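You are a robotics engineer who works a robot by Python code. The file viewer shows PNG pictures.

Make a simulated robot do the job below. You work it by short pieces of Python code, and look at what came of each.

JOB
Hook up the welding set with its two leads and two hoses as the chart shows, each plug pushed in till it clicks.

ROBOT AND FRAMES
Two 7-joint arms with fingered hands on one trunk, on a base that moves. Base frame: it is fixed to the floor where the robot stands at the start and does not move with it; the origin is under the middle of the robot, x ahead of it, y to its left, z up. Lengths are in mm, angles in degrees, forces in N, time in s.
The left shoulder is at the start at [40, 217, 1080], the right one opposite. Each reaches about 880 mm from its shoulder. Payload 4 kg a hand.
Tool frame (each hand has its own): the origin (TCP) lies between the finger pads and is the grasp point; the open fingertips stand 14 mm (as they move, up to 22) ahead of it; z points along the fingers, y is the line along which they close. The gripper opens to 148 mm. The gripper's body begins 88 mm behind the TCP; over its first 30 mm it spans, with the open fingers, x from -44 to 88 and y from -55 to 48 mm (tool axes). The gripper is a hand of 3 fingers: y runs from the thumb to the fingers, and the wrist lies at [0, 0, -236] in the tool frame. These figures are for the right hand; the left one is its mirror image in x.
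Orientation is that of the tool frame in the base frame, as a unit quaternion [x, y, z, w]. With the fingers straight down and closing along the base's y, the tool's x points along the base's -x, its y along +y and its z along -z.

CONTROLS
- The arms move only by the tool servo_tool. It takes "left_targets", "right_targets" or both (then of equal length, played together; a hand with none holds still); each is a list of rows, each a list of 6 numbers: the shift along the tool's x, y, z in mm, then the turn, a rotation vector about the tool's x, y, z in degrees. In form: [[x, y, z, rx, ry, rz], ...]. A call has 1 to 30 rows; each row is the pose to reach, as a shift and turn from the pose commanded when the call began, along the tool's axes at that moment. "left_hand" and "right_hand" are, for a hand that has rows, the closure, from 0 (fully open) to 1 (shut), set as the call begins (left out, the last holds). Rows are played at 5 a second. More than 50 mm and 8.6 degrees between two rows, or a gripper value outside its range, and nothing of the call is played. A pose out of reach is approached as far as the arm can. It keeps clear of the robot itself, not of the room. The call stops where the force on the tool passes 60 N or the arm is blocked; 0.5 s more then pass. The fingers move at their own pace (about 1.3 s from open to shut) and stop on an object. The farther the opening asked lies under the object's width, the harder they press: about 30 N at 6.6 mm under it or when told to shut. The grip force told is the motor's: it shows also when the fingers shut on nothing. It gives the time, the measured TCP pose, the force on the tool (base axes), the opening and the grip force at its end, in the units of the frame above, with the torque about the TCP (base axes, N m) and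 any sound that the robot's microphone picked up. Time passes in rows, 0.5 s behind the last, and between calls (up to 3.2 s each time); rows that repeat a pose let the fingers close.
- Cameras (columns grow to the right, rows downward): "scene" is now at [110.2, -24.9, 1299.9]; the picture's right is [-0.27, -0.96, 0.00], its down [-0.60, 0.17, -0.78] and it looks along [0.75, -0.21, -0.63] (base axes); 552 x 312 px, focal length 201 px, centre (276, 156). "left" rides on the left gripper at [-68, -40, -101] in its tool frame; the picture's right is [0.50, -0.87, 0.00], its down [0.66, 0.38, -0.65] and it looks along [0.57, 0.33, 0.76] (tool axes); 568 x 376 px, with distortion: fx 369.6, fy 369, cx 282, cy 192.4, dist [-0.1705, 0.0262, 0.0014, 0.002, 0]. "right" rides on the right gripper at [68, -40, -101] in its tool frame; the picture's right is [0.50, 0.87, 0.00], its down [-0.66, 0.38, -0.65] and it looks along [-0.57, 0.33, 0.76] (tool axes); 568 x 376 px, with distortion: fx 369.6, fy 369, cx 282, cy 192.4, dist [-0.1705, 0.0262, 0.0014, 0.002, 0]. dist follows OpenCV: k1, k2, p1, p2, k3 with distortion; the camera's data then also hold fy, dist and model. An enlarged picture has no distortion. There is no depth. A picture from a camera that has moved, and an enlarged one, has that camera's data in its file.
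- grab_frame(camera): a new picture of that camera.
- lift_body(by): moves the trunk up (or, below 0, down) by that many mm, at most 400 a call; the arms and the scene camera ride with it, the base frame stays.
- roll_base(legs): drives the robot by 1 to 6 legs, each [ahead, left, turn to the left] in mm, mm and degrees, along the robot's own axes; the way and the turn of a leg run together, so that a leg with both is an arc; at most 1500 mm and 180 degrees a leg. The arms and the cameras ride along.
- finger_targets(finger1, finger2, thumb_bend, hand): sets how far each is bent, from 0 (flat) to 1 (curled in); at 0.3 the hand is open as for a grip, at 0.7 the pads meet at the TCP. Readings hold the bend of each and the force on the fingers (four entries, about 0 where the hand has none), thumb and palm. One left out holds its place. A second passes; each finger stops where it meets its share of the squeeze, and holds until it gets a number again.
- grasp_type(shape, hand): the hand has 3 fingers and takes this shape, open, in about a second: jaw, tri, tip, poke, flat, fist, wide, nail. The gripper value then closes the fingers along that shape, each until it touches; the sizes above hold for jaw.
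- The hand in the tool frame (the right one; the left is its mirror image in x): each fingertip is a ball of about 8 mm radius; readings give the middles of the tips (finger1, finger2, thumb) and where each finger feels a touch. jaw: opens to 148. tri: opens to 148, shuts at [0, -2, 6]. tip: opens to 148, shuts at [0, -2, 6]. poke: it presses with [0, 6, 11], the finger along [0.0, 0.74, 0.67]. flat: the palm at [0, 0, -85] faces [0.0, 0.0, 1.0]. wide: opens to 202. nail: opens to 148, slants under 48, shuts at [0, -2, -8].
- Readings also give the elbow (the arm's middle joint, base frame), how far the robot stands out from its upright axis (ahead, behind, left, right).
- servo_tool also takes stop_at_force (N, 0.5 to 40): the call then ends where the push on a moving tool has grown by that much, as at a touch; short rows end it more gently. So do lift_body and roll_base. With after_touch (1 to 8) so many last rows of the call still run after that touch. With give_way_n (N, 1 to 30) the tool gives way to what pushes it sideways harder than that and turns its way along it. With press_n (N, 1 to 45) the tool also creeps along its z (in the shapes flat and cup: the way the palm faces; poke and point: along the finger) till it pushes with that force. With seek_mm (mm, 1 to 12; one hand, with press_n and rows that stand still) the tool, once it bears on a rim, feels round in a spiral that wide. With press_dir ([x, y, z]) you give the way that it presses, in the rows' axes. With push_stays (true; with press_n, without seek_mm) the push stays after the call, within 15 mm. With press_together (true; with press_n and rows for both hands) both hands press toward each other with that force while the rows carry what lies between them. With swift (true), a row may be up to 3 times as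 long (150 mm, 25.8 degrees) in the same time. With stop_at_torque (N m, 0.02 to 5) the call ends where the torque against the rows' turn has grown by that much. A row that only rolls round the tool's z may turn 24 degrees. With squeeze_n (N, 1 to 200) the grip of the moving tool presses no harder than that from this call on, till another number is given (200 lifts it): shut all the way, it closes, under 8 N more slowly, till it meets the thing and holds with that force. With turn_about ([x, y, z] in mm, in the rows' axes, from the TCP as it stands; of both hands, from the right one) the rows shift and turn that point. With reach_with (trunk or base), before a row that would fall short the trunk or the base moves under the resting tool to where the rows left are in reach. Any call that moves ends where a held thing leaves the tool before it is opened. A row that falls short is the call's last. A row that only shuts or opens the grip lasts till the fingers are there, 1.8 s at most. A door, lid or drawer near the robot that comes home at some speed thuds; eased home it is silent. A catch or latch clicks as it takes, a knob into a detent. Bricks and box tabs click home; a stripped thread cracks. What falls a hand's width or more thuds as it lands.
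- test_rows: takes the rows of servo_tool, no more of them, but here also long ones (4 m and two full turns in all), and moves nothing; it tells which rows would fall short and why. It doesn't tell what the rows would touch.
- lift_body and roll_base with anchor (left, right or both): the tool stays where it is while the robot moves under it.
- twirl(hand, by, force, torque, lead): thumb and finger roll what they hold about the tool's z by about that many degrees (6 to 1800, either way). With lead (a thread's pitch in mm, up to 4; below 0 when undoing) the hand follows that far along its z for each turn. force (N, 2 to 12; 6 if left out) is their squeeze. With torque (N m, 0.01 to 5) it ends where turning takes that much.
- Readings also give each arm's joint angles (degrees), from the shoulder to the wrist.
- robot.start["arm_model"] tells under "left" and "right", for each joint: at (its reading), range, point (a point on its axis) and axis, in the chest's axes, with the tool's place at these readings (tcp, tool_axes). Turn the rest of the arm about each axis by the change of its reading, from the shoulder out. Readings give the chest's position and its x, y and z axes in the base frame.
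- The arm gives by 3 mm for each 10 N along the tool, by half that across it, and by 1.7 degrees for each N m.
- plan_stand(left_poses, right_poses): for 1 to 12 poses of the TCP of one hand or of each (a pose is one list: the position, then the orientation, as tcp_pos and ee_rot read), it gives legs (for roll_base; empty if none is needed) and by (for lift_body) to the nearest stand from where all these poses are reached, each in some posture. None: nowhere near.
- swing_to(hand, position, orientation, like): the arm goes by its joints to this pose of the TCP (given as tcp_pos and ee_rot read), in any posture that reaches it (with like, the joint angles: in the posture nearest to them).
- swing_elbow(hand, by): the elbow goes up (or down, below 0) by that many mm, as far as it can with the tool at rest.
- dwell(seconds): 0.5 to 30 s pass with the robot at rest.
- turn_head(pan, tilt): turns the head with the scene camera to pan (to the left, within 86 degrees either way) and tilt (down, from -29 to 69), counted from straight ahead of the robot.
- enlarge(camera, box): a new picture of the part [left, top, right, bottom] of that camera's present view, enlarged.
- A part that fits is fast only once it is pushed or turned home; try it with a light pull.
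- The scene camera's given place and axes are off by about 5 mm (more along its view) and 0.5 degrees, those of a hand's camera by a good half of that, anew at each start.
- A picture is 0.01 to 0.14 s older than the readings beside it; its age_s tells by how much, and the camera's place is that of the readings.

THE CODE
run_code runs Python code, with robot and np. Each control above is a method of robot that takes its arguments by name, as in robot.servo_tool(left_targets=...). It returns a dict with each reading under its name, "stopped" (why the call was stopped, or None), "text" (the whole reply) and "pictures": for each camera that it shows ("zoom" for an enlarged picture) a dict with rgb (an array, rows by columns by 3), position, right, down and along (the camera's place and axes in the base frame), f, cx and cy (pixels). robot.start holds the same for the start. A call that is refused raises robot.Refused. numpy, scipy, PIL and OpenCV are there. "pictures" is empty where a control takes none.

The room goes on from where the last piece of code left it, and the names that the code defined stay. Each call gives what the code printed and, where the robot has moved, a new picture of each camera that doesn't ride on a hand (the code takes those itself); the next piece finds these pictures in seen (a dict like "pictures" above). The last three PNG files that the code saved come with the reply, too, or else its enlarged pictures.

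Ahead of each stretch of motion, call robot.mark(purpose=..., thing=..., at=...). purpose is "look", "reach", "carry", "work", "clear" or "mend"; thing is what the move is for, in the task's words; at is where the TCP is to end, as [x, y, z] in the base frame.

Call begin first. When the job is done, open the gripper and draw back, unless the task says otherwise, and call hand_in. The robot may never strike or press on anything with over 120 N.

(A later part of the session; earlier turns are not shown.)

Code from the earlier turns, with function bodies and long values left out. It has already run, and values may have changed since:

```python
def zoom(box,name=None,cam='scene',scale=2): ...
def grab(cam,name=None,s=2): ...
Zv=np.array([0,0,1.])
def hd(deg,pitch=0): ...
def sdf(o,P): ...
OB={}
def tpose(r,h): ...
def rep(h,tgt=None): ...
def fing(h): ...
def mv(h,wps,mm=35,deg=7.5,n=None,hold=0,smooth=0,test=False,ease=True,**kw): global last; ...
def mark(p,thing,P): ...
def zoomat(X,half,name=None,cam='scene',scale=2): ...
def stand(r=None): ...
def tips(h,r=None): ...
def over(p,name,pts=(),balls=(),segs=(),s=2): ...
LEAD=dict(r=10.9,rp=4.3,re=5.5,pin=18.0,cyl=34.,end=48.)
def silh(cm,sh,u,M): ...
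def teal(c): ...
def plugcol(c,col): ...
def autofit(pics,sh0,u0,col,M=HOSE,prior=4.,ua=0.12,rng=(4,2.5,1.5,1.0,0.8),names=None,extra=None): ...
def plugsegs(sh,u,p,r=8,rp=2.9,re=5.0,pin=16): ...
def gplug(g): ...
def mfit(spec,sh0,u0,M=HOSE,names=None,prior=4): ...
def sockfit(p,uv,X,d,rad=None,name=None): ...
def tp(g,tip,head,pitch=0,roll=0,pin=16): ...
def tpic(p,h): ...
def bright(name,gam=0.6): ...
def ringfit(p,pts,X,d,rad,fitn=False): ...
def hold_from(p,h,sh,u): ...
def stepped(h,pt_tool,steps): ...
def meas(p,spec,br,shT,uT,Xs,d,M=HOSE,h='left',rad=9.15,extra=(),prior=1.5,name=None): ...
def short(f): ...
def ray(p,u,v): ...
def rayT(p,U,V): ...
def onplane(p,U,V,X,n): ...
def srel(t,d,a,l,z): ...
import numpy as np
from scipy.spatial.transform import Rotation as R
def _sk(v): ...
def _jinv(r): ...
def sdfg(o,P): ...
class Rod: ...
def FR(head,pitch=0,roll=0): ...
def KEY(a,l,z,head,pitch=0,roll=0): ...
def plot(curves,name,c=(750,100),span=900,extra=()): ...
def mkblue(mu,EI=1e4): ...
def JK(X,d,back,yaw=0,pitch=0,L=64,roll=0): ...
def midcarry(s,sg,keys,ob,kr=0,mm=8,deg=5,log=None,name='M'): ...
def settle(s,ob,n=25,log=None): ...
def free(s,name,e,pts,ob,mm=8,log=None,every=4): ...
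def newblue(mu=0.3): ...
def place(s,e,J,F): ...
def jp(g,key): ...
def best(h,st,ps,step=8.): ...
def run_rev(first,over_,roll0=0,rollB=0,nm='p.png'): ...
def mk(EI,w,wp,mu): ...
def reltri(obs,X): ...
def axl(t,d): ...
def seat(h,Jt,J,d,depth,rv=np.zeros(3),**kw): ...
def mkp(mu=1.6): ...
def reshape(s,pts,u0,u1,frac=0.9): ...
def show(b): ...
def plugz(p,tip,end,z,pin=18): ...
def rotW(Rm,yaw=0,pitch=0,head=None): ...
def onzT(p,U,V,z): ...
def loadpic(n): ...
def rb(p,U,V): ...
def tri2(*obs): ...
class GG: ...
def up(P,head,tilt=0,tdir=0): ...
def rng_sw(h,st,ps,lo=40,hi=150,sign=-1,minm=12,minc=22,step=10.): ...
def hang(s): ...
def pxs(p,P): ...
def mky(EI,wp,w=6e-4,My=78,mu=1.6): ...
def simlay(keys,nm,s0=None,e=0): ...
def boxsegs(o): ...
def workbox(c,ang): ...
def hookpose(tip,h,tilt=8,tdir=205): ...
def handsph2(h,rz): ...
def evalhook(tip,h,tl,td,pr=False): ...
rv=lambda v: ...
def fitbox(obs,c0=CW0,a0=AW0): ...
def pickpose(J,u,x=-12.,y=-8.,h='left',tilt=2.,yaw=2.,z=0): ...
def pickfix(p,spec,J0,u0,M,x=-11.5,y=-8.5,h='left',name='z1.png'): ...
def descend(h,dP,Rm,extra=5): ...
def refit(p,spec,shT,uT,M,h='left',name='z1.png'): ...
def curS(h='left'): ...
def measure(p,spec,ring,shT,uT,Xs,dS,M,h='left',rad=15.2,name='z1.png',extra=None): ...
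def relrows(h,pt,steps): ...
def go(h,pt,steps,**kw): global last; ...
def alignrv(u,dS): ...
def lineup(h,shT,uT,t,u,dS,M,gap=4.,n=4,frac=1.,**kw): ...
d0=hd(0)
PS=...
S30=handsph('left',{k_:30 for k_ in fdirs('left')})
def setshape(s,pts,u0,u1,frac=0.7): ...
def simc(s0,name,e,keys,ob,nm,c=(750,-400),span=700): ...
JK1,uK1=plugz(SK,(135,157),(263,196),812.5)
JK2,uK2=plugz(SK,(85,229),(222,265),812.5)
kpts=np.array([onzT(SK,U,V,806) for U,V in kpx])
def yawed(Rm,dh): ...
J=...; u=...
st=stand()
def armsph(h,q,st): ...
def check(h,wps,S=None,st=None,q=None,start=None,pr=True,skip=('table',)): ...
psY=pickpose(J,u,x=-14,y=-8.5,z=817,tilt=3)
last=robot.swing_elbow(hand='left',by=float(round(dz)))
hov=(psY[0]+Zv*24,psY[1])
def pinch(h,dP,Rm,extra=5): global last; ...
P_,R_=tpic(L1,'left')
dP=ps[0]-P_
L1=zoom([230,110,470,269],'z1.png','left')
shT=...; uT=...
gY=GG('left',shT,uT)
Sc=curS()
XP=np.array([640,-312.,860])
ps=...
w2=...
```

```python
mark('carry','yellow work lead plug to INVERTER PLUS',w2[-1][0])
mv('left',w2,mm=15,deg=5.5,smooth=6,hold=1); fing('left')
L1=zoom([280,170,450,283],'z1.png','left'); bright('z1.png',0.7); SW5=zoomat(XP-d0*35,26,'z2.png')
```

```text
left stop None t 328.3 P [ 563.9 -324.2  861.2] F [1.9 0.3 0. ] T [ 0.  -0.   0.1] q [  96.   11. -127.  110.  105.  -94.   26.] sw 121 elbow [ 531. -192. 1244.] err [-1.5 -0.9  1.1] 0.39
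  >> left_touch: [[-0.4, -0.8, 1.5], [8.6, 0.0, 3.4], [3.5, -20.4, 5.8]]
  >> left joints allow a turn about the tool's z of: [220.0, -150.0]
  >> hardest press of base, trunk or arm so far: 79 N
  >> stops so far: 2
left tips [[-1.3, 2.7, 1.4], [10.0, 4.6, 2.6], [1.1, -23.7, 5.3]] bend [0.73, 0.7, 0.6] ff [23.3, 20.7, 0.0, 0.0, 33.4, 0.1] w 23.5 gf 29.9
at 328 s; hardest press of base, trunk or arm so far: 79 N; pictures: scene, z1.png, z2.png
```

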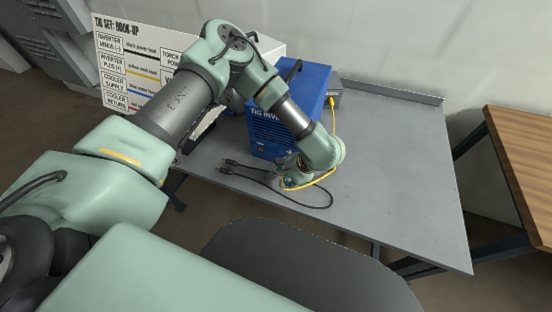

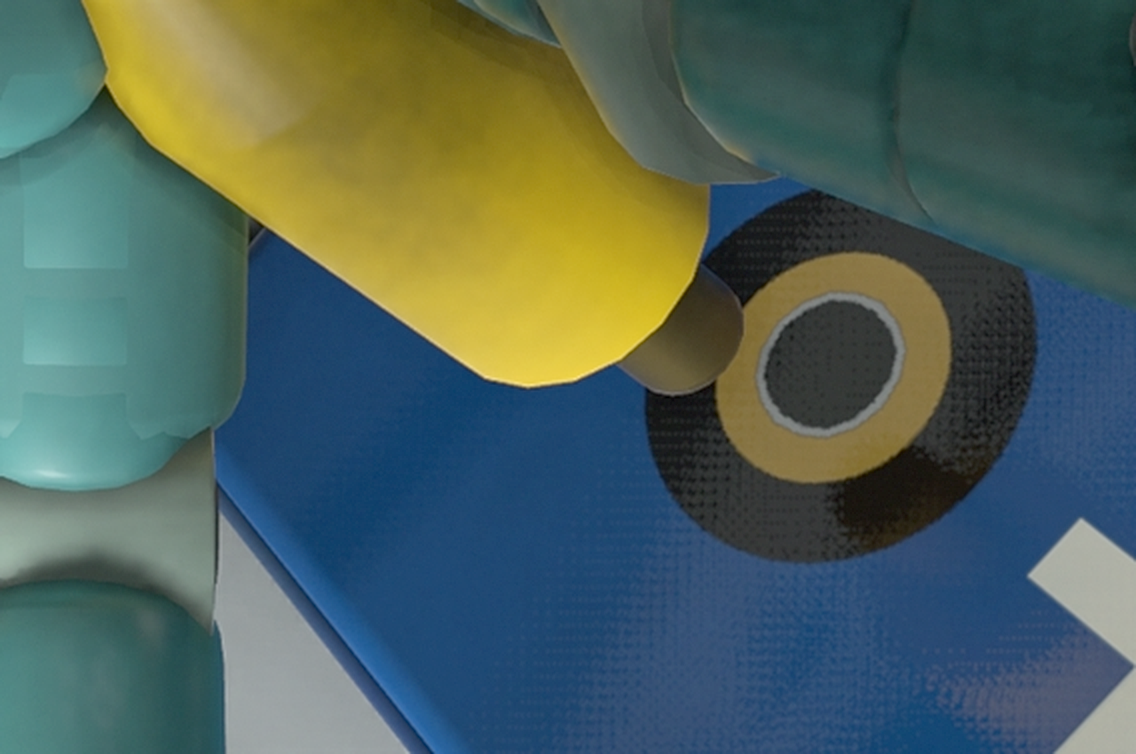

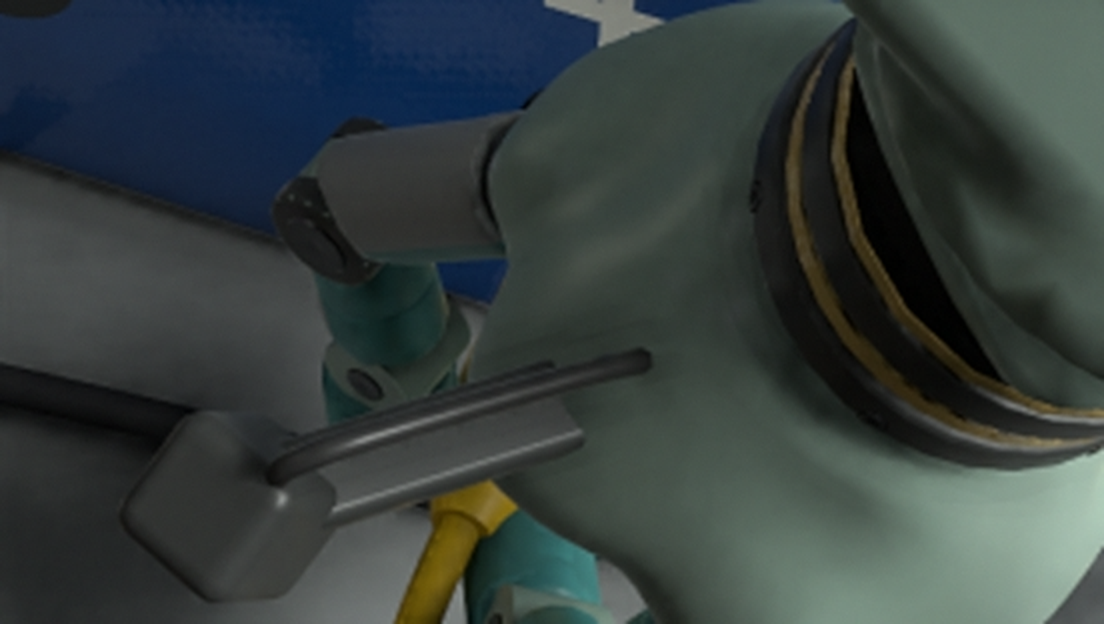

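```python
spec=dict(ring=[(135,130),(175,150),(235,147),(290,125)],sh=[(485,379),(530,387),(578,379),(622,358),(664,322),(697,275),(708,230),(709,190)],side=[(255,222),(330,272),(440,347)],pin=[(622,366),(645,385),(706,267),(732,291)],tiprim=[(678,395),(718,378),(743,335)])
ringP=[(645,420),(665,490),(725,545),(800,563),(890,545),(965,497),(1018,425),(1036,345),(1026,272),(810,192),(750,220)]
shT,uT,t,u,Xs=measure(L1,spec,ringP,shT,uT,XP,d0,LEAD)
```

```text
fit res [0.1, 0.1, 0.0, 0.2, 0.0, 0.0, 0.1, 0.0, 0.0, 0.1, 0.2, 0.2, 0.2, 0.0, 0.1, 0.1, 0.2, 0.3, 0.2, 0.2, 0.0, 0.0] sd [1.9 0.1 1.4 0.  0. ]
sh [ 606.4 -317.7  862. ] (359.3, -1.9) moved [1.6 4.4 0.2]
shT [ 38.4 -16.1   9.7] uT [0.962, -0.195, 0.191] J [-7.8 -6.7  0.6]
ring [ 641.2 -313.2  859.1] (0.0, 0.0) rms 0.11
tip rel socket: along -16.7 left -4.6 up 2.3 | yaw -0.7 pitch -1.9
at 328 s; hardest press of base, trunk or arm so far: 79 N; pictures: z1.png
```

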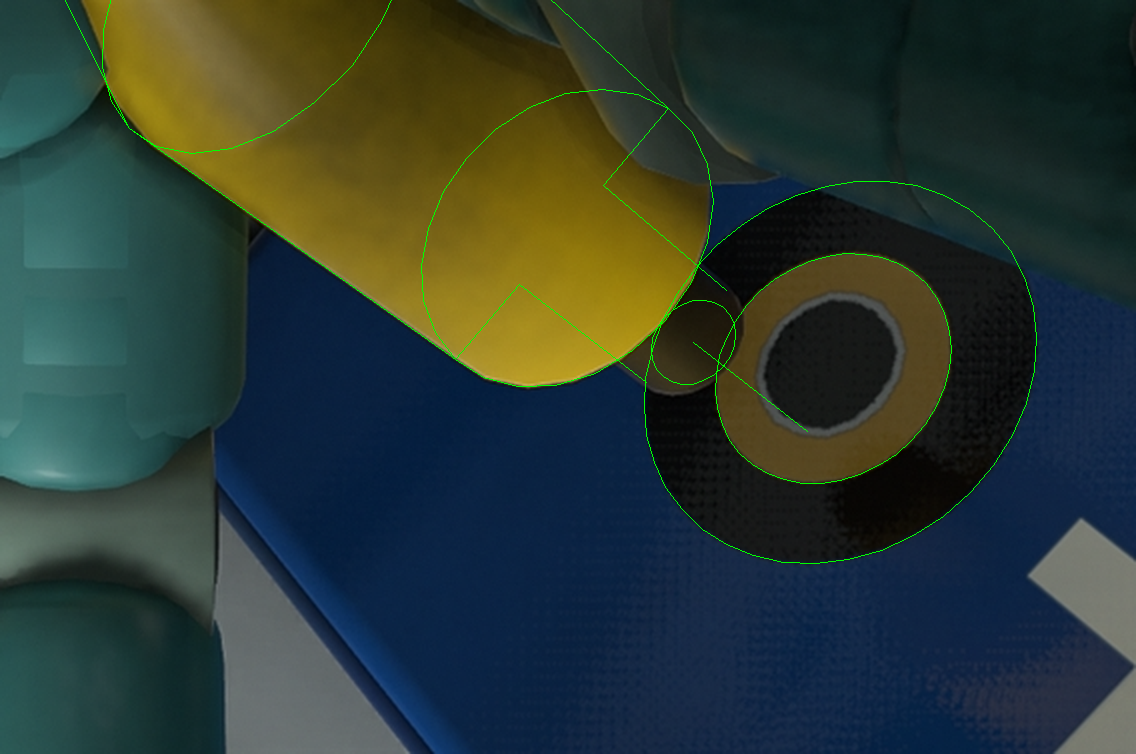

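```python
lineup('left',shT,uT,t,u,d0,LEAD,gap=3.5,stop_at_force=4)
L1=zoom([280,170,450,283],'z1.png','left'); bright('z1.png',0.7)
```

```text
left stop None t 329.6 P [ 578.9 -320.   856.6] F [-0.5  1.5 -0.9] T [ 0. -0.  0.] q [  95.   11. -128.  108.  103.  -94.   26.] sw 121 elbow [ 532. -188. 1236.] 
  >> left_touch: [[-1.2, -0.3, 2.4], [9.1, -0.5, 3.6], [1.9, -19.5, 5.0]]
  >> left joints allow a turn about the tool's z of: [200.0, -150.0]
  >> hardest press of base, trunk or arm so far: 79 N
  >> stops so far: 2
left tips [[-1.3, 2.7, 1.4], [10.0, 4.6, 2.6], [1.1, -23.7, 5.3]] bend [0.73, 0.7, 0.6] ff [23.1, 20.7, 0.2, 0.1, 34.1, 0.0] w 23.7 gf 30.2
at 330 s; hardest press of base, trunk or arm so far: 79 N; pictures: scene, z1.png
```

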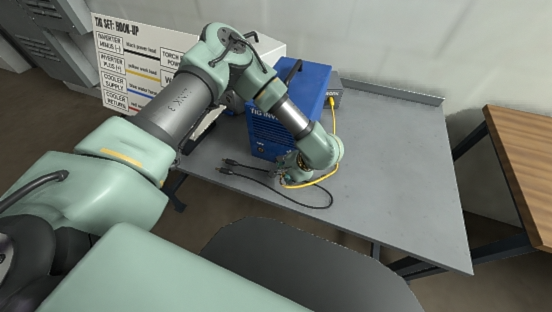

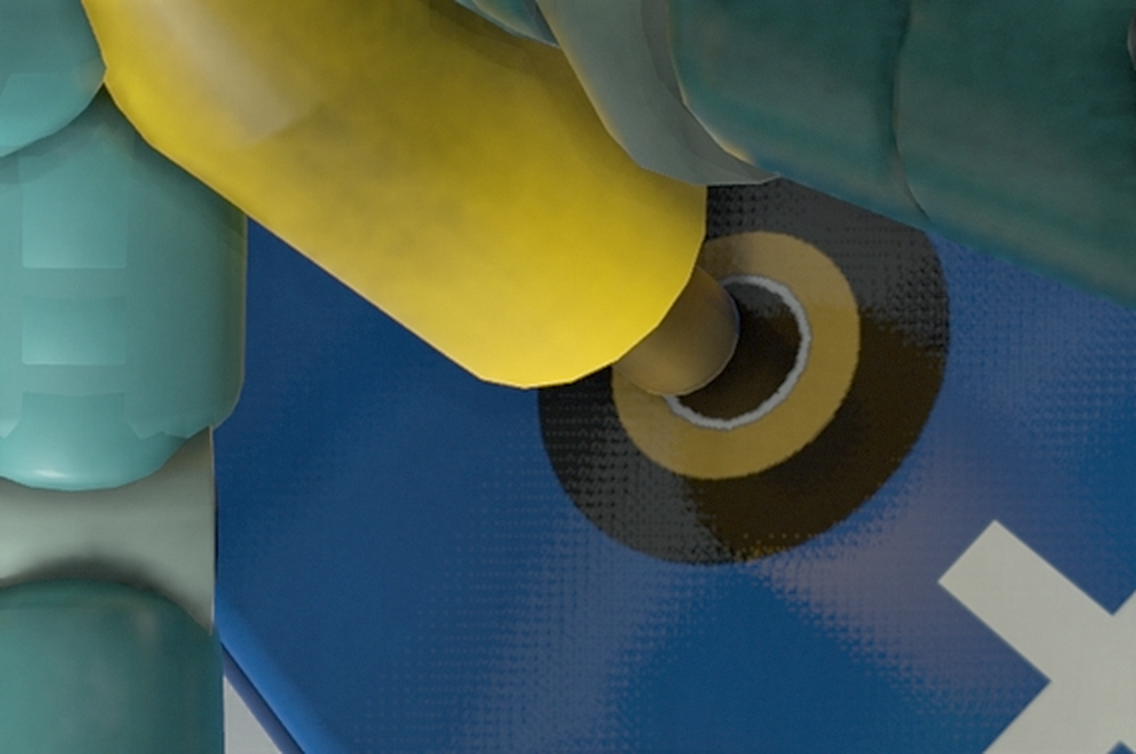

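```python
import inspect
spec=dict(ring=[(133,130),(175,150),(235,147),(290,125)],sh=[(483,380),(528,388),(576,380),(620,359),(662,323),(695,276),(706,230),(707,190)],side=[(255,222),(330,273),(440,349)],pin=[(620,367),(642,386),(703,268),(728,291)],tiprim=[(675,395),(714,378),(739,335)])
ring=[(539,410),(560,490),(620,545),(705,564),(795,545),(875,495),(930,415),(949,330),(935,243)]
print('before',shT,uT,Xs)
res=measure(L1,spec,ring,shT,uT,Xs,d0,LEAD)
print(res)
print(stand())
```

```text
before [ 38.4 -16.1   9.7] [ 1.  -0.2  0.2] [ 641.2 -313.2  859.1]
fit res [0.1, 0.1, 0.0, 0.2, 0.1, 0.0, 0.0, 0.0, 0.0, 0.1, 0.1, 0.2, 0.1, 0.0, 0.1, 0.1, 0.2, 0.3, 0.2, 0.2, 0.1, 0.0] sd [1.7 0.1 1.3 0.  0. ]
sh [ 620.3 -315.1  859.2] (359.4, -0.3) moved [-0.2 -0.1  0. ]
shT [ 38.2 -15.9   9.6] uT [0.962, -0.19, 0.194] J [-8.  -6.8  0.3]
ring [ 639.9 -313.9  861. ] (0.0, 0.0) rms 0.13
tip rel socket: along -1.5 left -1.3 up -2.0 | yaw -0.6 pitch -0.3
(array([ 38.2, -15.9,   9.6]), array([ 1. , -0.2,  0.2]), array([-1.5, -1.3, -2. ]), array([ 1., -0., -0.]), array([ 639.9, -313.9,  861. ]))
(np.float64(126.757155617478), np.float64(-449.03114790793484), np.float64(-0.39393900278349747), np.float64(1226.4))
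at 330 s; hardest press of base, trunk or arm so far: 79 N; pictures: z1.png
```

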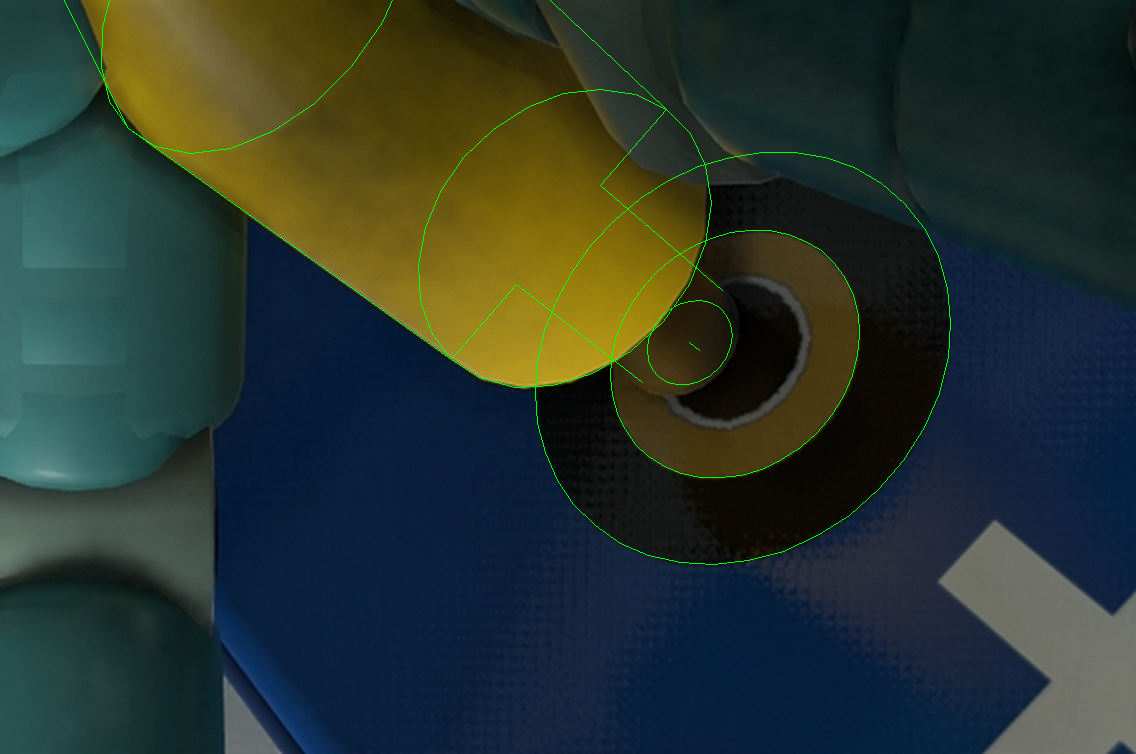

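```python
shT,uT,t,u,Xs=res
lf=np.cross(Zv,d0)
lat=lf*1.5+Zv*1.5
rv=alignrv(u,d0)
P_,R_=tpose('left')
mark('work','yellow lead plug into INVERTER PLUS',P_+lat+d0*13)
go('left',shT+uT*LEAD['pin'],[(lat*0.7,rv*0.7),(lat+d0*0.5,rv),(lat+d0*3,rv),(lat+d0*6,rv),(lat+d0*9,rv),(lat+d0*12,rv)],stop_at_force=6)
print(last['text'][:600])
L1=grab('left'); zoom([280,170,450,283],'z1.png','left')
```

```text
Traceback (most recent call last):
  File "code262", line 5, in <module>
    P_,R_=tpose('left')
          ~~~~~^^^^^^^^
TypeError: tpose() missing 1 required positional argument: 'h'
at 330 s; hardest press of base, trunk or arm so far: 79 N; pictures: none, as the robot has not moved
```

```python
P_,R_=tpose(last,'left')
mark('work','yellow lead plug into INVERTER PLUS',P_+lat+d0*13)
go('left',shT+uT*LEAD['pin'],[(lat*0.7,rv*0.7),(lat+d0*0.5,rv),(lat+d0*3,rv),(lat+d0*6,rv),(lat+d0*9,rv),(lat+d0*12,rv)],stop_at_force=6)
print(last['text'][:600])
L1=zoom([280,170,450,283],'z1.png','left')
```

```text
left stop None t 331.4 P [ 590.1 -320.4  857.6] F [-3.9  0.6  0.8] T [-0.  -0.1  0.1] q [  95.   11. -127.  106.  103.  -94.   24.] sw 121 elbow [ 528. -188. 1238.] 
  >> left_touch: [[-0.7, -0.7, 3.0], [8.3, 0.3, 2.8], [2.0, -20.6, 3.7]]
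  >> left joints allow a turn about the tool's z of: [200.0, -150.0]
  >> hardest press of base, trunk or arm so far: 79 N
  >> stops so far: 2
left tips [[-1.4, 2.6, 2.9], [10.2, 3.8, 1.5], [1.1, -23.7, 5.3]] bend [0.72, 0.7, 0.6] ff [22.7, 21.7, 0.0, 0.1, 36.2, 0.0] w 23.7 gf 29.9
time_s: 331.4
left_tcp_pos: [454.5, -494.3, 857.6]
left_ee_rot: [0.937, -0.267, 0.107, -0.198]
left_contact_force: [-3.5, 1.8, 0.8]
left_torque: [-0.04, -0.04, 0.08]
left_grip_width: 23.7
left_grip_force: 29.9
left_shape: jaw
left_bend: [0.72, 0.7, 0.6]
left_finger forces: [22.7, 21.7, 0.0, 0.1, 36.2, 0.0]
left_fingertips: [[-1.4, 2.6, 2.9], [10.2, 3.8, 1.5], [1.1, -23.7, 5.3]]
left_touch: [[-0.7, -0.7, 3.0], [8.3, 0.3, 2.8], [2.0, -20.6, 3.7]]
left_joint angles: [94.7, 11.1, -127.2, 105.5, 103.4, -94.0, 24.3]
left_elbow: [439.0, -349.2, 1238.1]
right_tcp_pos: [231.6, -835.1, 1380.3]
right_ee_
at 331 s; hardest press of base, trunk or arm so far: 79 N; pictures: scene, z1.png
```

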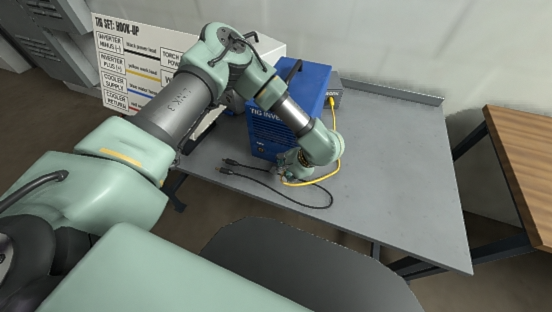

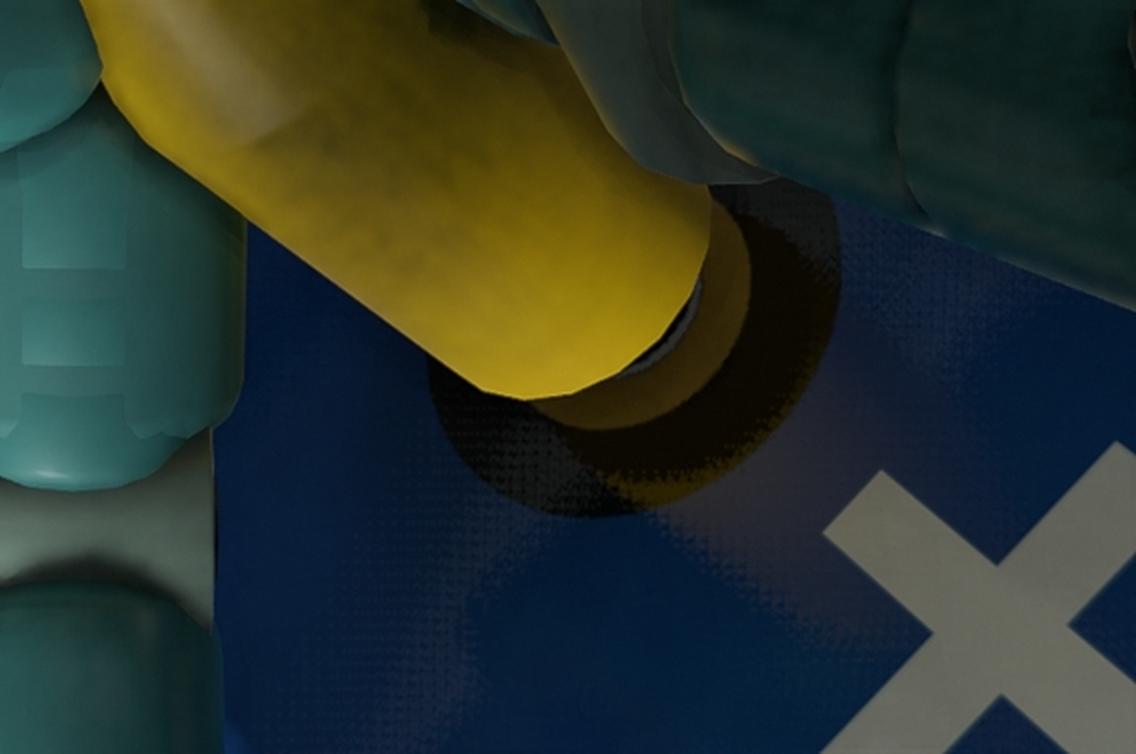

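```python
P_,R_=tpose(last,'left')
o=check('left',[(P_+d0*10,R_)])
if o['arm'][0]>15:
    mark('work','yellow lead plug into INVERTER PLUS',P_+d0*10)
    go('left',shT,[(d0*k,np.zeros(3)) for k in (3,6,9,12,15,18,21,24)],stop_at_force=26)
    print([ (k,last[k]) for k in last if 'sound' in k.lower() or 'hear' in k.lower()])
    L1=zoom([280,170,450,283],'z1.png','left')
```

```text
check {'err': 0.0, 'arm': (52.4, 'inverter', 11, 0), 'hand': (6.8, 'inverter', 11, 0), 'marg': 20} [  94.   11. -127.  102.  104.  -94.   21.] sw 120
left stop stopped in row 8 (left hand): the force on the tool changed by as much as was asked; the commanded pose now lies on the row's line, as far along as the tool got t 333.9 P [ 599.6 -318.6  858.1] F [-11.6   3.5   4.1] T [ 0.  -0.1  0.2] q [  94.   11. -127.  102.  105.  -94.   21.] sw 121 elbow [ 533. -188. 1242.] 
  >> left_touch: [[0.2, 2.8, 1.8], [5.0, 3.1, 1.7], [0.3, -18.0, 4.5]]
  >> left joints allow a turn about the tool's z of: [200.0, -150.0]
  >> heard: snap
  >> hardest press of base, trunk or arm so far: 79 N
  >> stops so far: 2
  >> stopped in row 8 (left hand): the force on the tool changed by as much as was asked; the commanded pose now lies on the row's line, as far along as the tool got
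left tips [[-3.0, 5.5, 1.5], [7.0, 7.1, 1.3], [0.5, -22.9, 5.2]] bend [0.72, 0.71, 0.61] ff [27.2, 25.9, 0.1, 0.0, 32.0, 0.0] w 23.7 gf 29.8
[('heard', 'snap')]
at 334 s; hardest press of base, trunk or arm so far: 79 N; pictures: scene, z1.png
```

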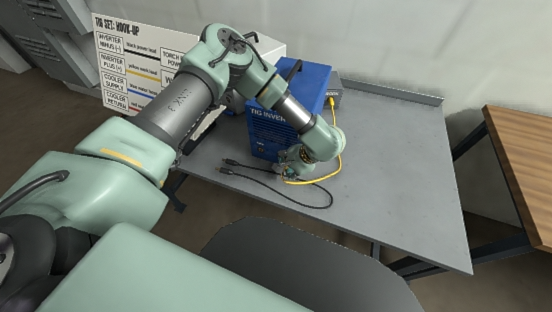

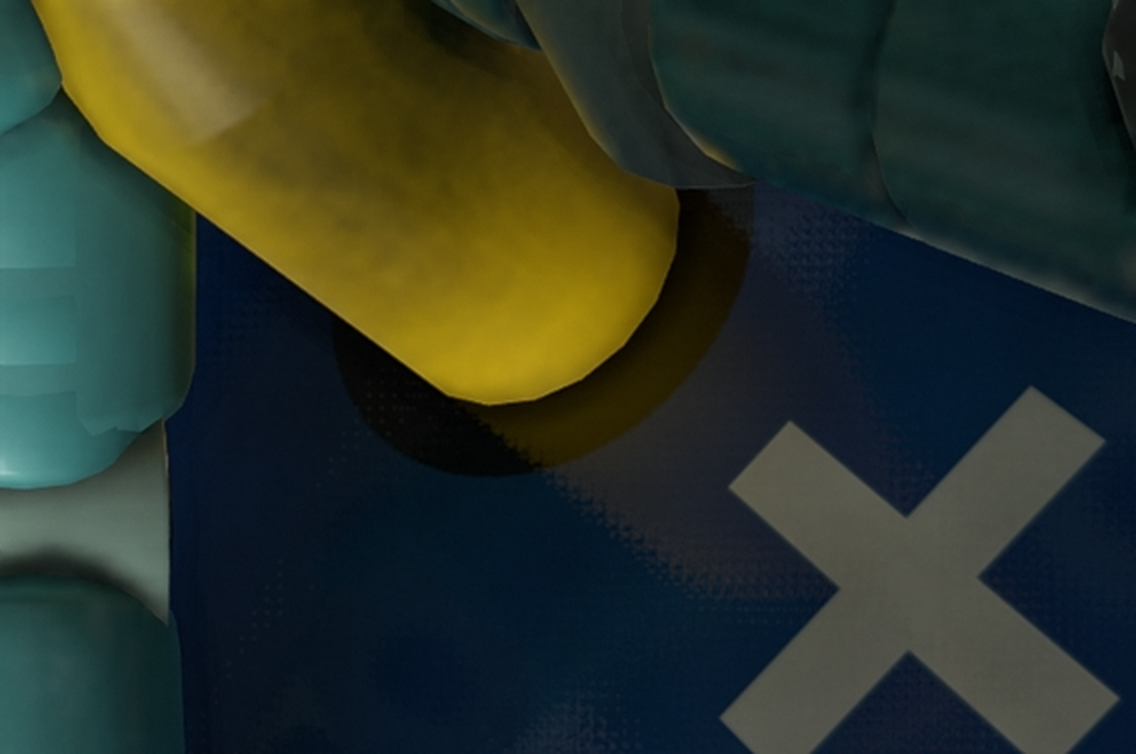

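```python
P_,R_=tpose(last,'left')
mark('work','yellow lead plug in PLUS: light pull check',P_-d0*3)
go('left',shT,[(-d0*k,np.zeros(3)) for k in (2.5,5,6.5,6.5,6.5)])
print(last.get('heard'))
L1=zoom([280,170,450,283],'z1.png','left')
```

```text
left stop None t 335.1 P [ 597.3 -319.4  858.6] F [1.8 1.7 0.6] T [ 0.  -0.1  0.1] q [  95.   11. -127.  104.  104.  -94.   23.] sw 121 elbow [ 531. -187. 1238.] 
  >> left_mean force: [2.06, 1.91, 0.9]
  >> left_touch: [[0.4, 3.0, 2.1], [5.9, 3.2, 2.4], [2.0, -18.8, 3.9]]
  >> right_mean force: [-0.07, -0.29, -0.25]
  >> left joints allow a turn about the tool's z of: [200.0, -150.0]
  >> hardest press of base, trunk or arm so far: 79 N
  >> stops so far: 2
left tips [[-2.4, 4.9, 2.7], [9.3, 5.5, 2.1], [-0.4, -22.4, 5.2]] bend [0.73, 0.7, 0.61] ff [24.3, 26.2, 0.0, 0.0, 27.3, 0.1] w 23.8 gf 30.4
None
at 335 s; hardest press of base, trunk or arm so far: 79 N; pictures: scene, z1.png
```

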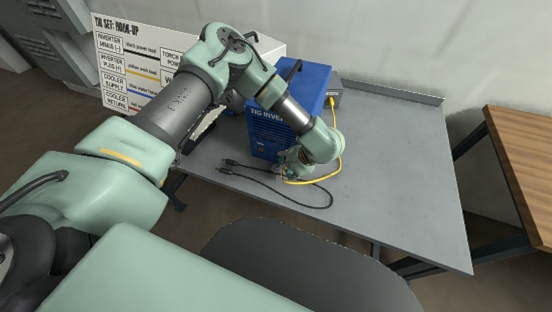

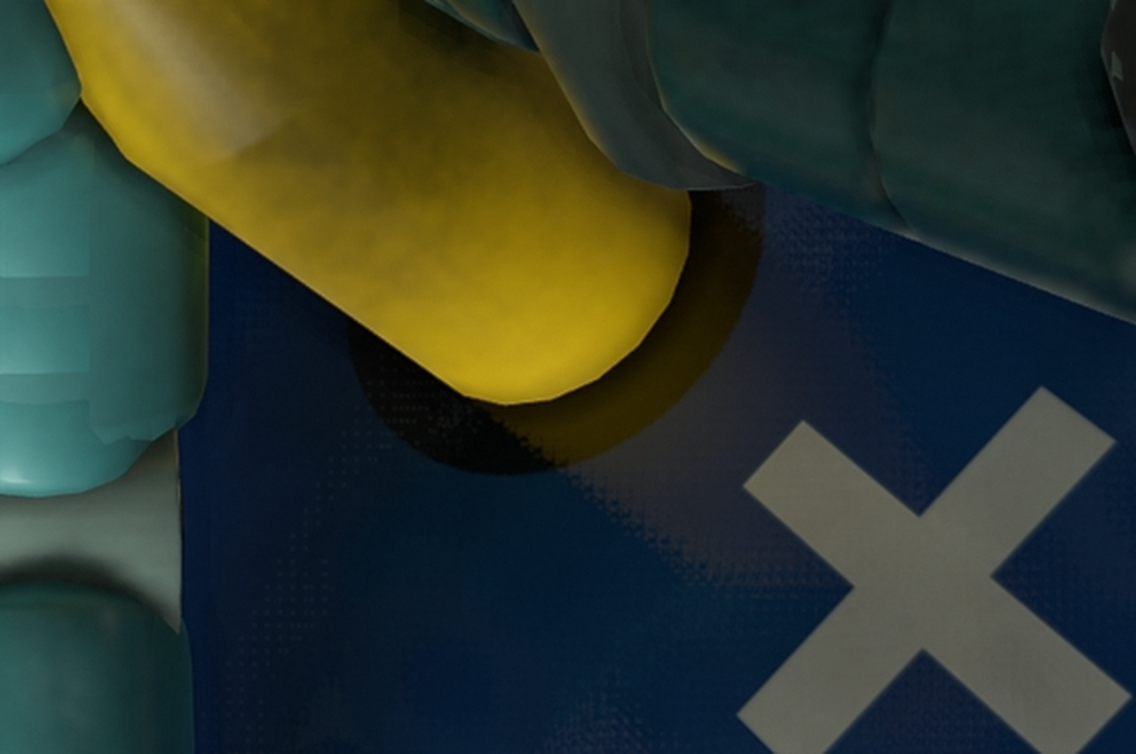

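```python
p=zoomat(np.array([560,-110,812.]),22,'z1.png')
u1=hd(91.7);u2=hd(94.7)
over(p,'z1.png',segs=plugsegs(JK1+u1*48,u1,p,LEAD['r'],LEAD['rp'],LEAD['re'],LEAD['pin'])+plugsegs(JK2+u2*48,u2,p,LEAD['r'],LEAD['rp'],LEAD['re'],LEAD['pin']))
p2=zoomat(np.array([560,-320,812.]),70,'z2.png')
print(JK1,JK2,PS['pickK'],LEAD)
```

```text
[ 578.8 -132.4  812.5] [ 537.7 -133.1  812.5] (array([ 587.4, -122.3,  817. ]), array([[ 0. ,  1. ,  0.1],
       [ 1. , -0. ,  0. ],
       [ 0. ,  0.1, -1. ]])) {'r': 10.5, 'rp': 4.15, 're': 5.0, 'pin': 18.0, 'cyl': 34.0, 'end': 48.0}
at 335 s; hardest press of base, trunk or arm so far: 79 N; pictures: z1.png, z2.png
```

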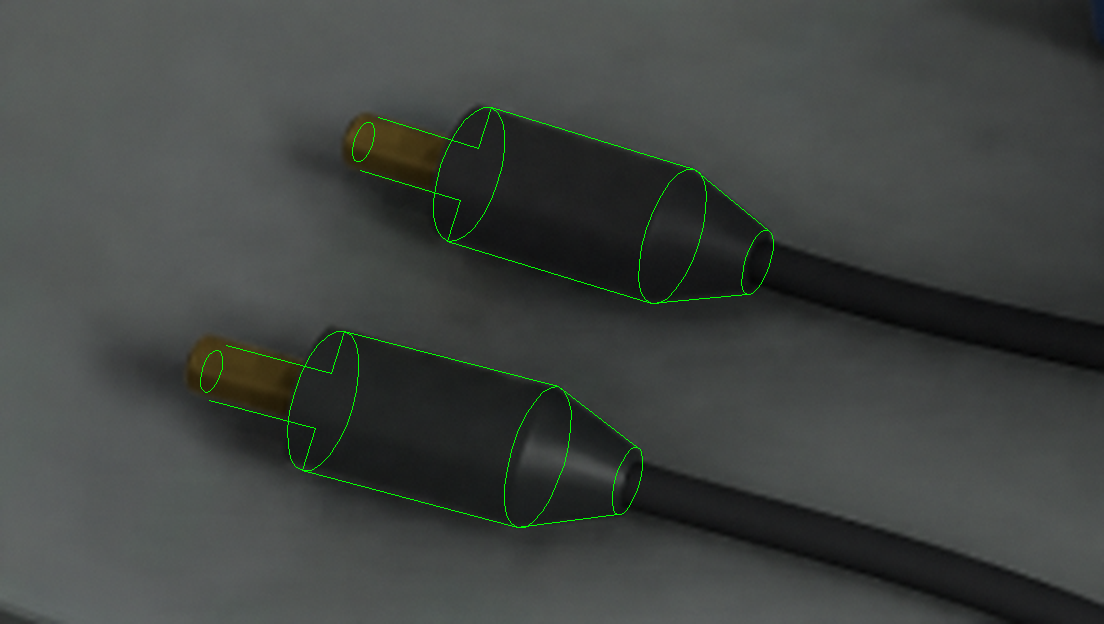

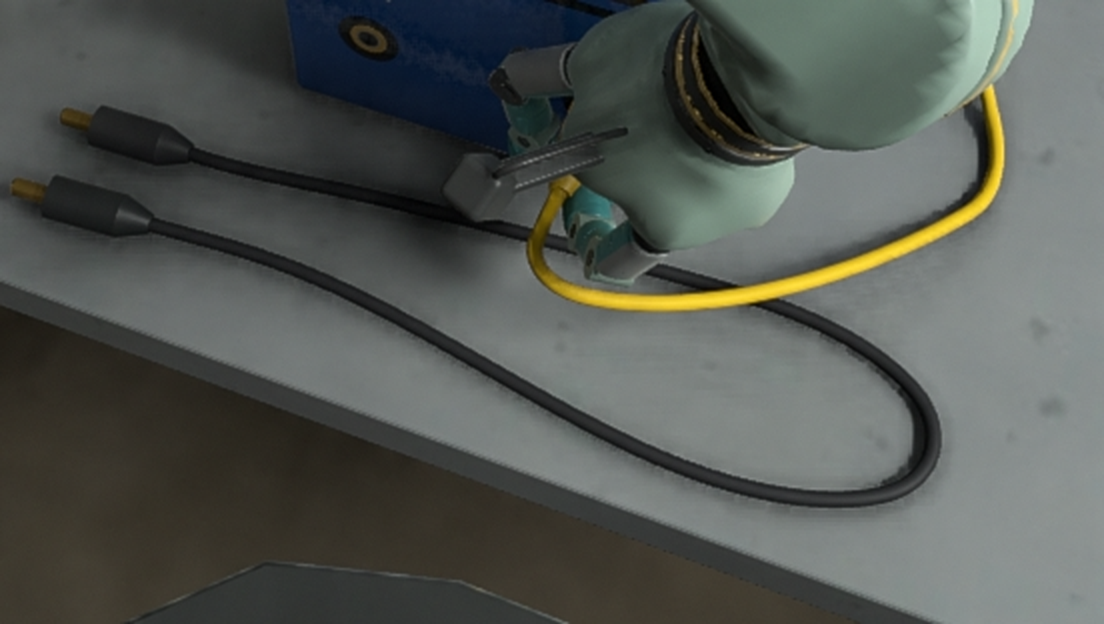

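```python
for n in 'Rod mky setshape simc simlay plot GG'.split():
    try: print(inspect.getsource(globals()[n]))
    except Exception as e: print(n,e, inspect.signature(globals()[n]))
print(np.array(kpts).round(0).tolist() if len(kpts)<40 else np.array(kpts)[::max(1,len(kpts)//20)].round(0).tolist())
```

```text
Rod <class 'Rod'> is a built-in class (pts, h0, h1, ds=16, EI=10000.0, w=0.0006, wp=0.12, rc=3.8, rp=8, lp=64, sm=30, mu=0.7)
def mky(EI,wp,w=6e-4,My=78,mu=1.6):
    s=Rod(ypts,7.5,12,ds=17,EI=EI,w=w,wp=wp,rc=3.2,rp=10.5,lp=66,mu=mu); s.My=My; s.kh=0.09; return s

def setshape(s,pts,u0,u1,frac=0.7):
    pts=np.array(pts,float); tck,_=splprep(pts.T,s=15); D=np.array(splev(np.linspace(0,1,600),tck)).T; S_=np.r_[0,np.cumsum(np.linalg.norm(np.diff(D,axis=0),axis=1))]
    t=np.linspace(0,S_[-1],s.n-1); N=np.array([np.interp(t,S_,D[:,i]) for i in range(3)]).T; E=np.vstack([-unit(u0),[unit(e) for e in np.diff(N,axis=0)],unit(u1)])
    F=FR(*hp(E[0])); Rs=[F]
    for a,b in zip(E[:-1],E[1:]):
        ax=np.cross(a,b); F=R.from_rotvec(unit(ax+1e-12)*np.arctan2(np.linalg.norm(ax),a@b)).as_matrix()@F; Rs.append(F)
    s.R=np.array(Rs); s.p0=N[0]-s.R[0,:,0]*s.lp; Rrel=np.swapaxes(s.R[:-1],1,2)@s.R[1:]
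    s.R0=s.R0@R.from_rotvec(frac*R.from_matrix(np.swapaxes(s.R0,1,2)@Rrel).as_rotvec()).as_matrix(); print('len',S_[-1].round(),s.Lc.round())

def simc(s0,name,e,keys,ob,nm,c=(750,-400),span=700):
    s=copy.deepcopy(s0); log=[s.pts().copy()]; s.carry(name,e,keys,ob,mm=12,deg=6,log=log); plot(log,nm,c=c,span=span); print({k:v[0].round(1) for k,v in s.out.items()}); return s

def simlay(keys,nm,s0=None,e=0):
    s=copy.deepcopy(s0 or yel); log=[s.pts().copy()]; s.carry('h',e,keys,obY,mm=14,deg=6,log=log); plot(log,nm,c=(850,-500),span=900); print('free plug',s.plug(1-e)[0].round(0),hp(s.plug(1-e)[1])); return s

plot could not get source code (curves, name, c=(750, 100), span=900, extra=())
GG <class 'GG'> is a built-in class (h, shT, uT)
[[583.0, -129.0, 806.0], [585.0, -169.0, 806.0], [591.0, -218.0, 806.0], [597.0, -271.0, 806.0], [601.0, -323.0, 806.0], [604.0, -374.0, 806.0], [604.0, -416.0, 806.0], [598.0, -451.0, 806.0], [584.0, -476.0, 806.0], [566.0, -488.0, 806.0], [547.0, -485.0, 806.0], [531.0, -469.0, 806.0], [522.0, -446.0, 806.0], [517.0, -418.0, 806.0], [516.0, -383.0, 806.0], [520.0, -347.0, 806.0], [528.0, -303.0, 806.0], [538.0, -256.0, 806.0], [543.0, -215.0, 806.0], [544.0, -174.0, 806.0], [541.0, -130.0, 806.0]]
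at 335 s; hardest press of base, trunk or arm so far: 79 N; pictures: none, as the robot has not moved
```

```python
P_,R_=tpose(last,'left')
def leanK(ps,deg,tdir=180,pt=None):
    Q=R.from_rotvec(np.cross(Zv,hd(tdir))*np.radians(deg)).as_matrix(); pt=ps[0] if pt is None else pt
    return pt+Q@(ps[0]-pt),Q@ps[1]
rel=[(P_-d0*1,R_),(P_-d0*4-R_[:,2]*12,R_),(P_-d0*14-R_[:,2]*42,R_)]
for ln in (0,2,4,6):
    pk=leanK(pickpose(JK1,u1,-13.5,-8.5,z=819.5),ln,180,JK1)
    hv=(pk[0]+Zv*24,pk[1])
    from scipy.spatial.transform import Slerp
    sl=Slerp([0,1],R.from_matrix([R_,hv[1]]))
    way=[(np.array([565,-300,915.]),sl(0.22).as_matrix()),(np.array([568,-190,910.]),sl(0.7).as_matrix()),(hv[0]+[-4,-6,22],sl(0.97).as_matrix()),hv]
    print(ln,pk[0].round(1)); check('left',rel+way+[pk],S=S30 if False else curS('left'))
    print([(s,m,c) for s,q_,m,c in rng_sw('left',stand(),pk)])
```

```text
0 [ 587.4 -119.   819.5]
check {'err': 0.3, 'arm': (10.1, 'inverter', 12, 30), 'hand': (9.8, 'inverter', 11, 0), 'marg': 15} [  94.   49. -131.  100.  101.  -63.   70.] sw 122
[]
2 [ 587.1 -119.   819.8]
check {'err': 0.3, 'arm': (17.7, 'inverter', 12, 30), 'hand': (9.8, 'inverter', 11, 0), 'marg': 16} [  94.   50. -131.  102.   98.  -63.   72.] sw 121
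[]
4 [ 586.9 -119.   820.1]
check {'err': 0.3, 'arm': (25.4, 'inverter', 12, 30), 'hand': (9.8, 'inverter', 11, 0), 'marg': 16} [  94.   51. -130.  104.   94.  -62.   75.] sw 120
[(40, 16, 25), (50, 28, 25), (60, 39, 25), (70, 40, 25), (80, 40, 25), (90, 40, 25), (100, 40, 25), (110, 32, 25), (120, 17, 25)]
6 [ 586.6 -119.   820.4]
check {'err': 0.3, 'arm': (33.2, 'inverter', 12, 30), 'hand': (9.8, 'inverter', 11, 0), 'marg': 17} [  93.   52. -130.  106.   90.  -62.   77.] sw 120
[(40, 19, 33), (50, 30, 33), (60, 38, 33), (70, 38, 33), (80, 38, 33), (90, 38, 33), (100, 38, 33), (110, 32, 33), (120, 17, 33)]
at 335 s; hardest press of base, trunk or arm so far: 79 N; pictures: none, as the robot has not moved
```

```python
pk=leanK(pickpose(JK1,u1,-13.5,-8.5,z=819.5),3,180,JK1)
hv=(pk[0]+Zv*24,pk[1])
sl=Slerp([0,1],R.from_matrix([R_,hv[1]]))
way=[(np.array([565,-300,915.]),sl(0.22).as_matrix()),(np.array([568,-190,910.]),sl(0.7).as_matrix()),(hv[0]+[-4,-6,22],sl(0.97).as_matrix()),hv]
o=check('left',rel+way)
mark('clear','yellow lead plug in PLUS',rel[-1][0])
last=robot.servo_tool(left_targets=relrows('left',np.zeros(3),[(np.zeros(3),np.zeros(3)),(-d0*1,np.zeros(3)),(-d0*3-R_[:,2]*6,np.zeros(3)),(-d0*7-R_[:,2]*20,np.zeros(3)),(-d0*14-R_[:,2]*42,np.zeros(3))]),left_hand=0.76)
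rep('left'); fing('left')
L1=zoom([200,100,520,312],'z1.png','left')
if not last['stopped'] and np.linalg.norm(last['left_contact_force'])<3 and last.get('heard') is None:
    o=check('left',way)
    if o['ok']:
        mark('reach','black lead plug (for INVERTER MINUS)',hv[0])
        mv('left',way,mm=30,left_hand=0.70)
        L2=zoom([200,60,470,239],'z2.png','left')
```

```text
check {'err': 0.3, 'arm': (27.1, 'inverter', 12, 28), 'hand': (9.8, 'inverter', 11, 0), 'marg': 16} [  97.   52. -131.  105.   98.  -65.   74.] sw 120
left stop None t 337.6 P [ 573.  -337.1  895.3] F [ 0.2 -0.8  0. ] T [-0. -0. -0.] q [ 100.    9. -126.  110.  109.  -95.   28.] sw 123 elbow [ 530. -202. 1273.] 
  >> left joints allow a turn about the tool's z of: [230.0, -150.0]
  >> hardest press of base, trunk or arm so far: 79 N
  >> stops so far: 2
left tips [[-23.9, 13.2, 5.7], [22.4, 13.2, 6.0], [0.0, -24.3, 6.1]] bend [0.6, 0.6, 0.61] ff [0.1, 0.1, 0.1, 0.0, 0.1, 0.0] w 34.8 gf 0.1
check {'err': 0.2, 'arm': (27.1, 'inverter', 12, 23), 'hand': (11.9, 'inverter', 11, 10), 'marg': 16} [  97.   51. -131.  105.   99.  -65.   73.] sw 120
left stop None t 342.0 P [ 588.  -118.5  844.3] F [-0.3  0.2  0.1] T [-0. -0.  0.] q [  92.   54. -122.  105.   98.  -71.   75.] sw 114 elbow [ 406.   48. 1222.] err [1.  0.5 0.4] 0.31
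  >> left joints allow a turn about the tool's z of: [240.0, -100.0]
  >> hardest press of base, trunk or arm so far: 79 N
  >> stops so far: 2
at 342 s; hardest press of base, trunk or arm so far: 79 N; pictures: scene, z1.png, z2.png
```

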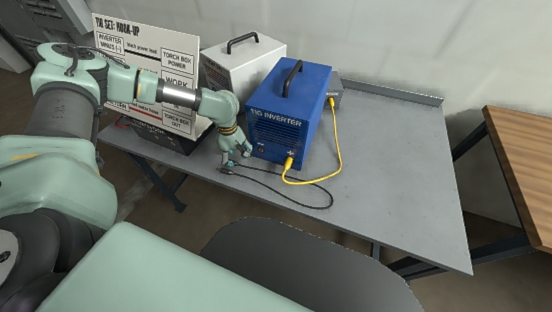

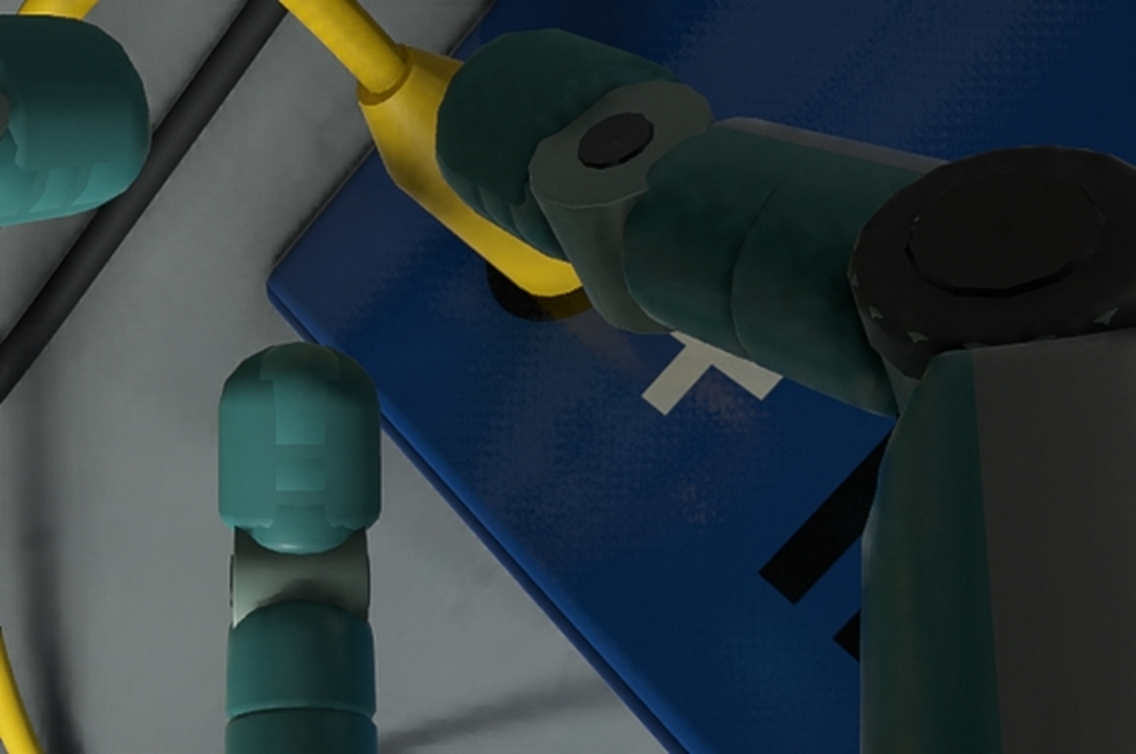

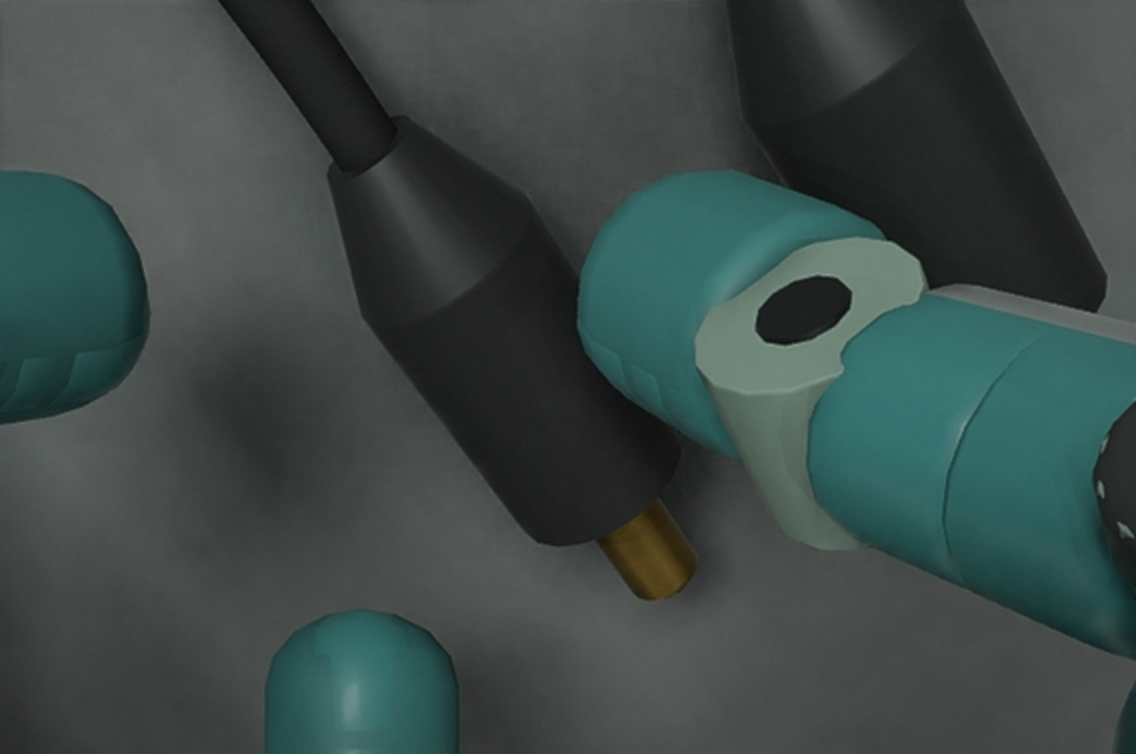

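```python
spec=dict(ring=[(368,324),(400,325),(440,311),(480,280),(512,245),(528,205)],sh=[(538,541),(560,545),(595,538),(660,498),(677,470)],side=[(385,347),(450,432),(515,515),(540,215),(572,265)],pin=[(604,549),(630,586),(665,506),(692,550)],tiprim=[(645,599),(672,596),(692,579)])
dP,Rm,J,uh=pickfix(L2,spec,JK1,u1,LEAD,x=-13.5,y=-8.5)
```

```text
fit res [0.1, 0.1, 0.2, 0.1, 0.2, 0.2, 0.1, 0.1, 0.1, 0.3, 0.1, 0.1, 0.1, 0.2, 0.1, 0.0, 0.2, 0.3, 0.3, 0.0, 0.2, 0.0, 0.1] sd [0.3 1.1 1.1 0.  0. ]
sh [578.2 -82.6 813.4] (94.6, 4.3) moved [0.8 1.9 0.9]
junction [ 582.  -130.3  809.8] tool [-12.3  -8.2  34.5] move [  1.5   2.9 -28.3] turn 4.2
at 342 s; hardest press of base, trunk or arm so far: 79 N; pictures: z1.png
```

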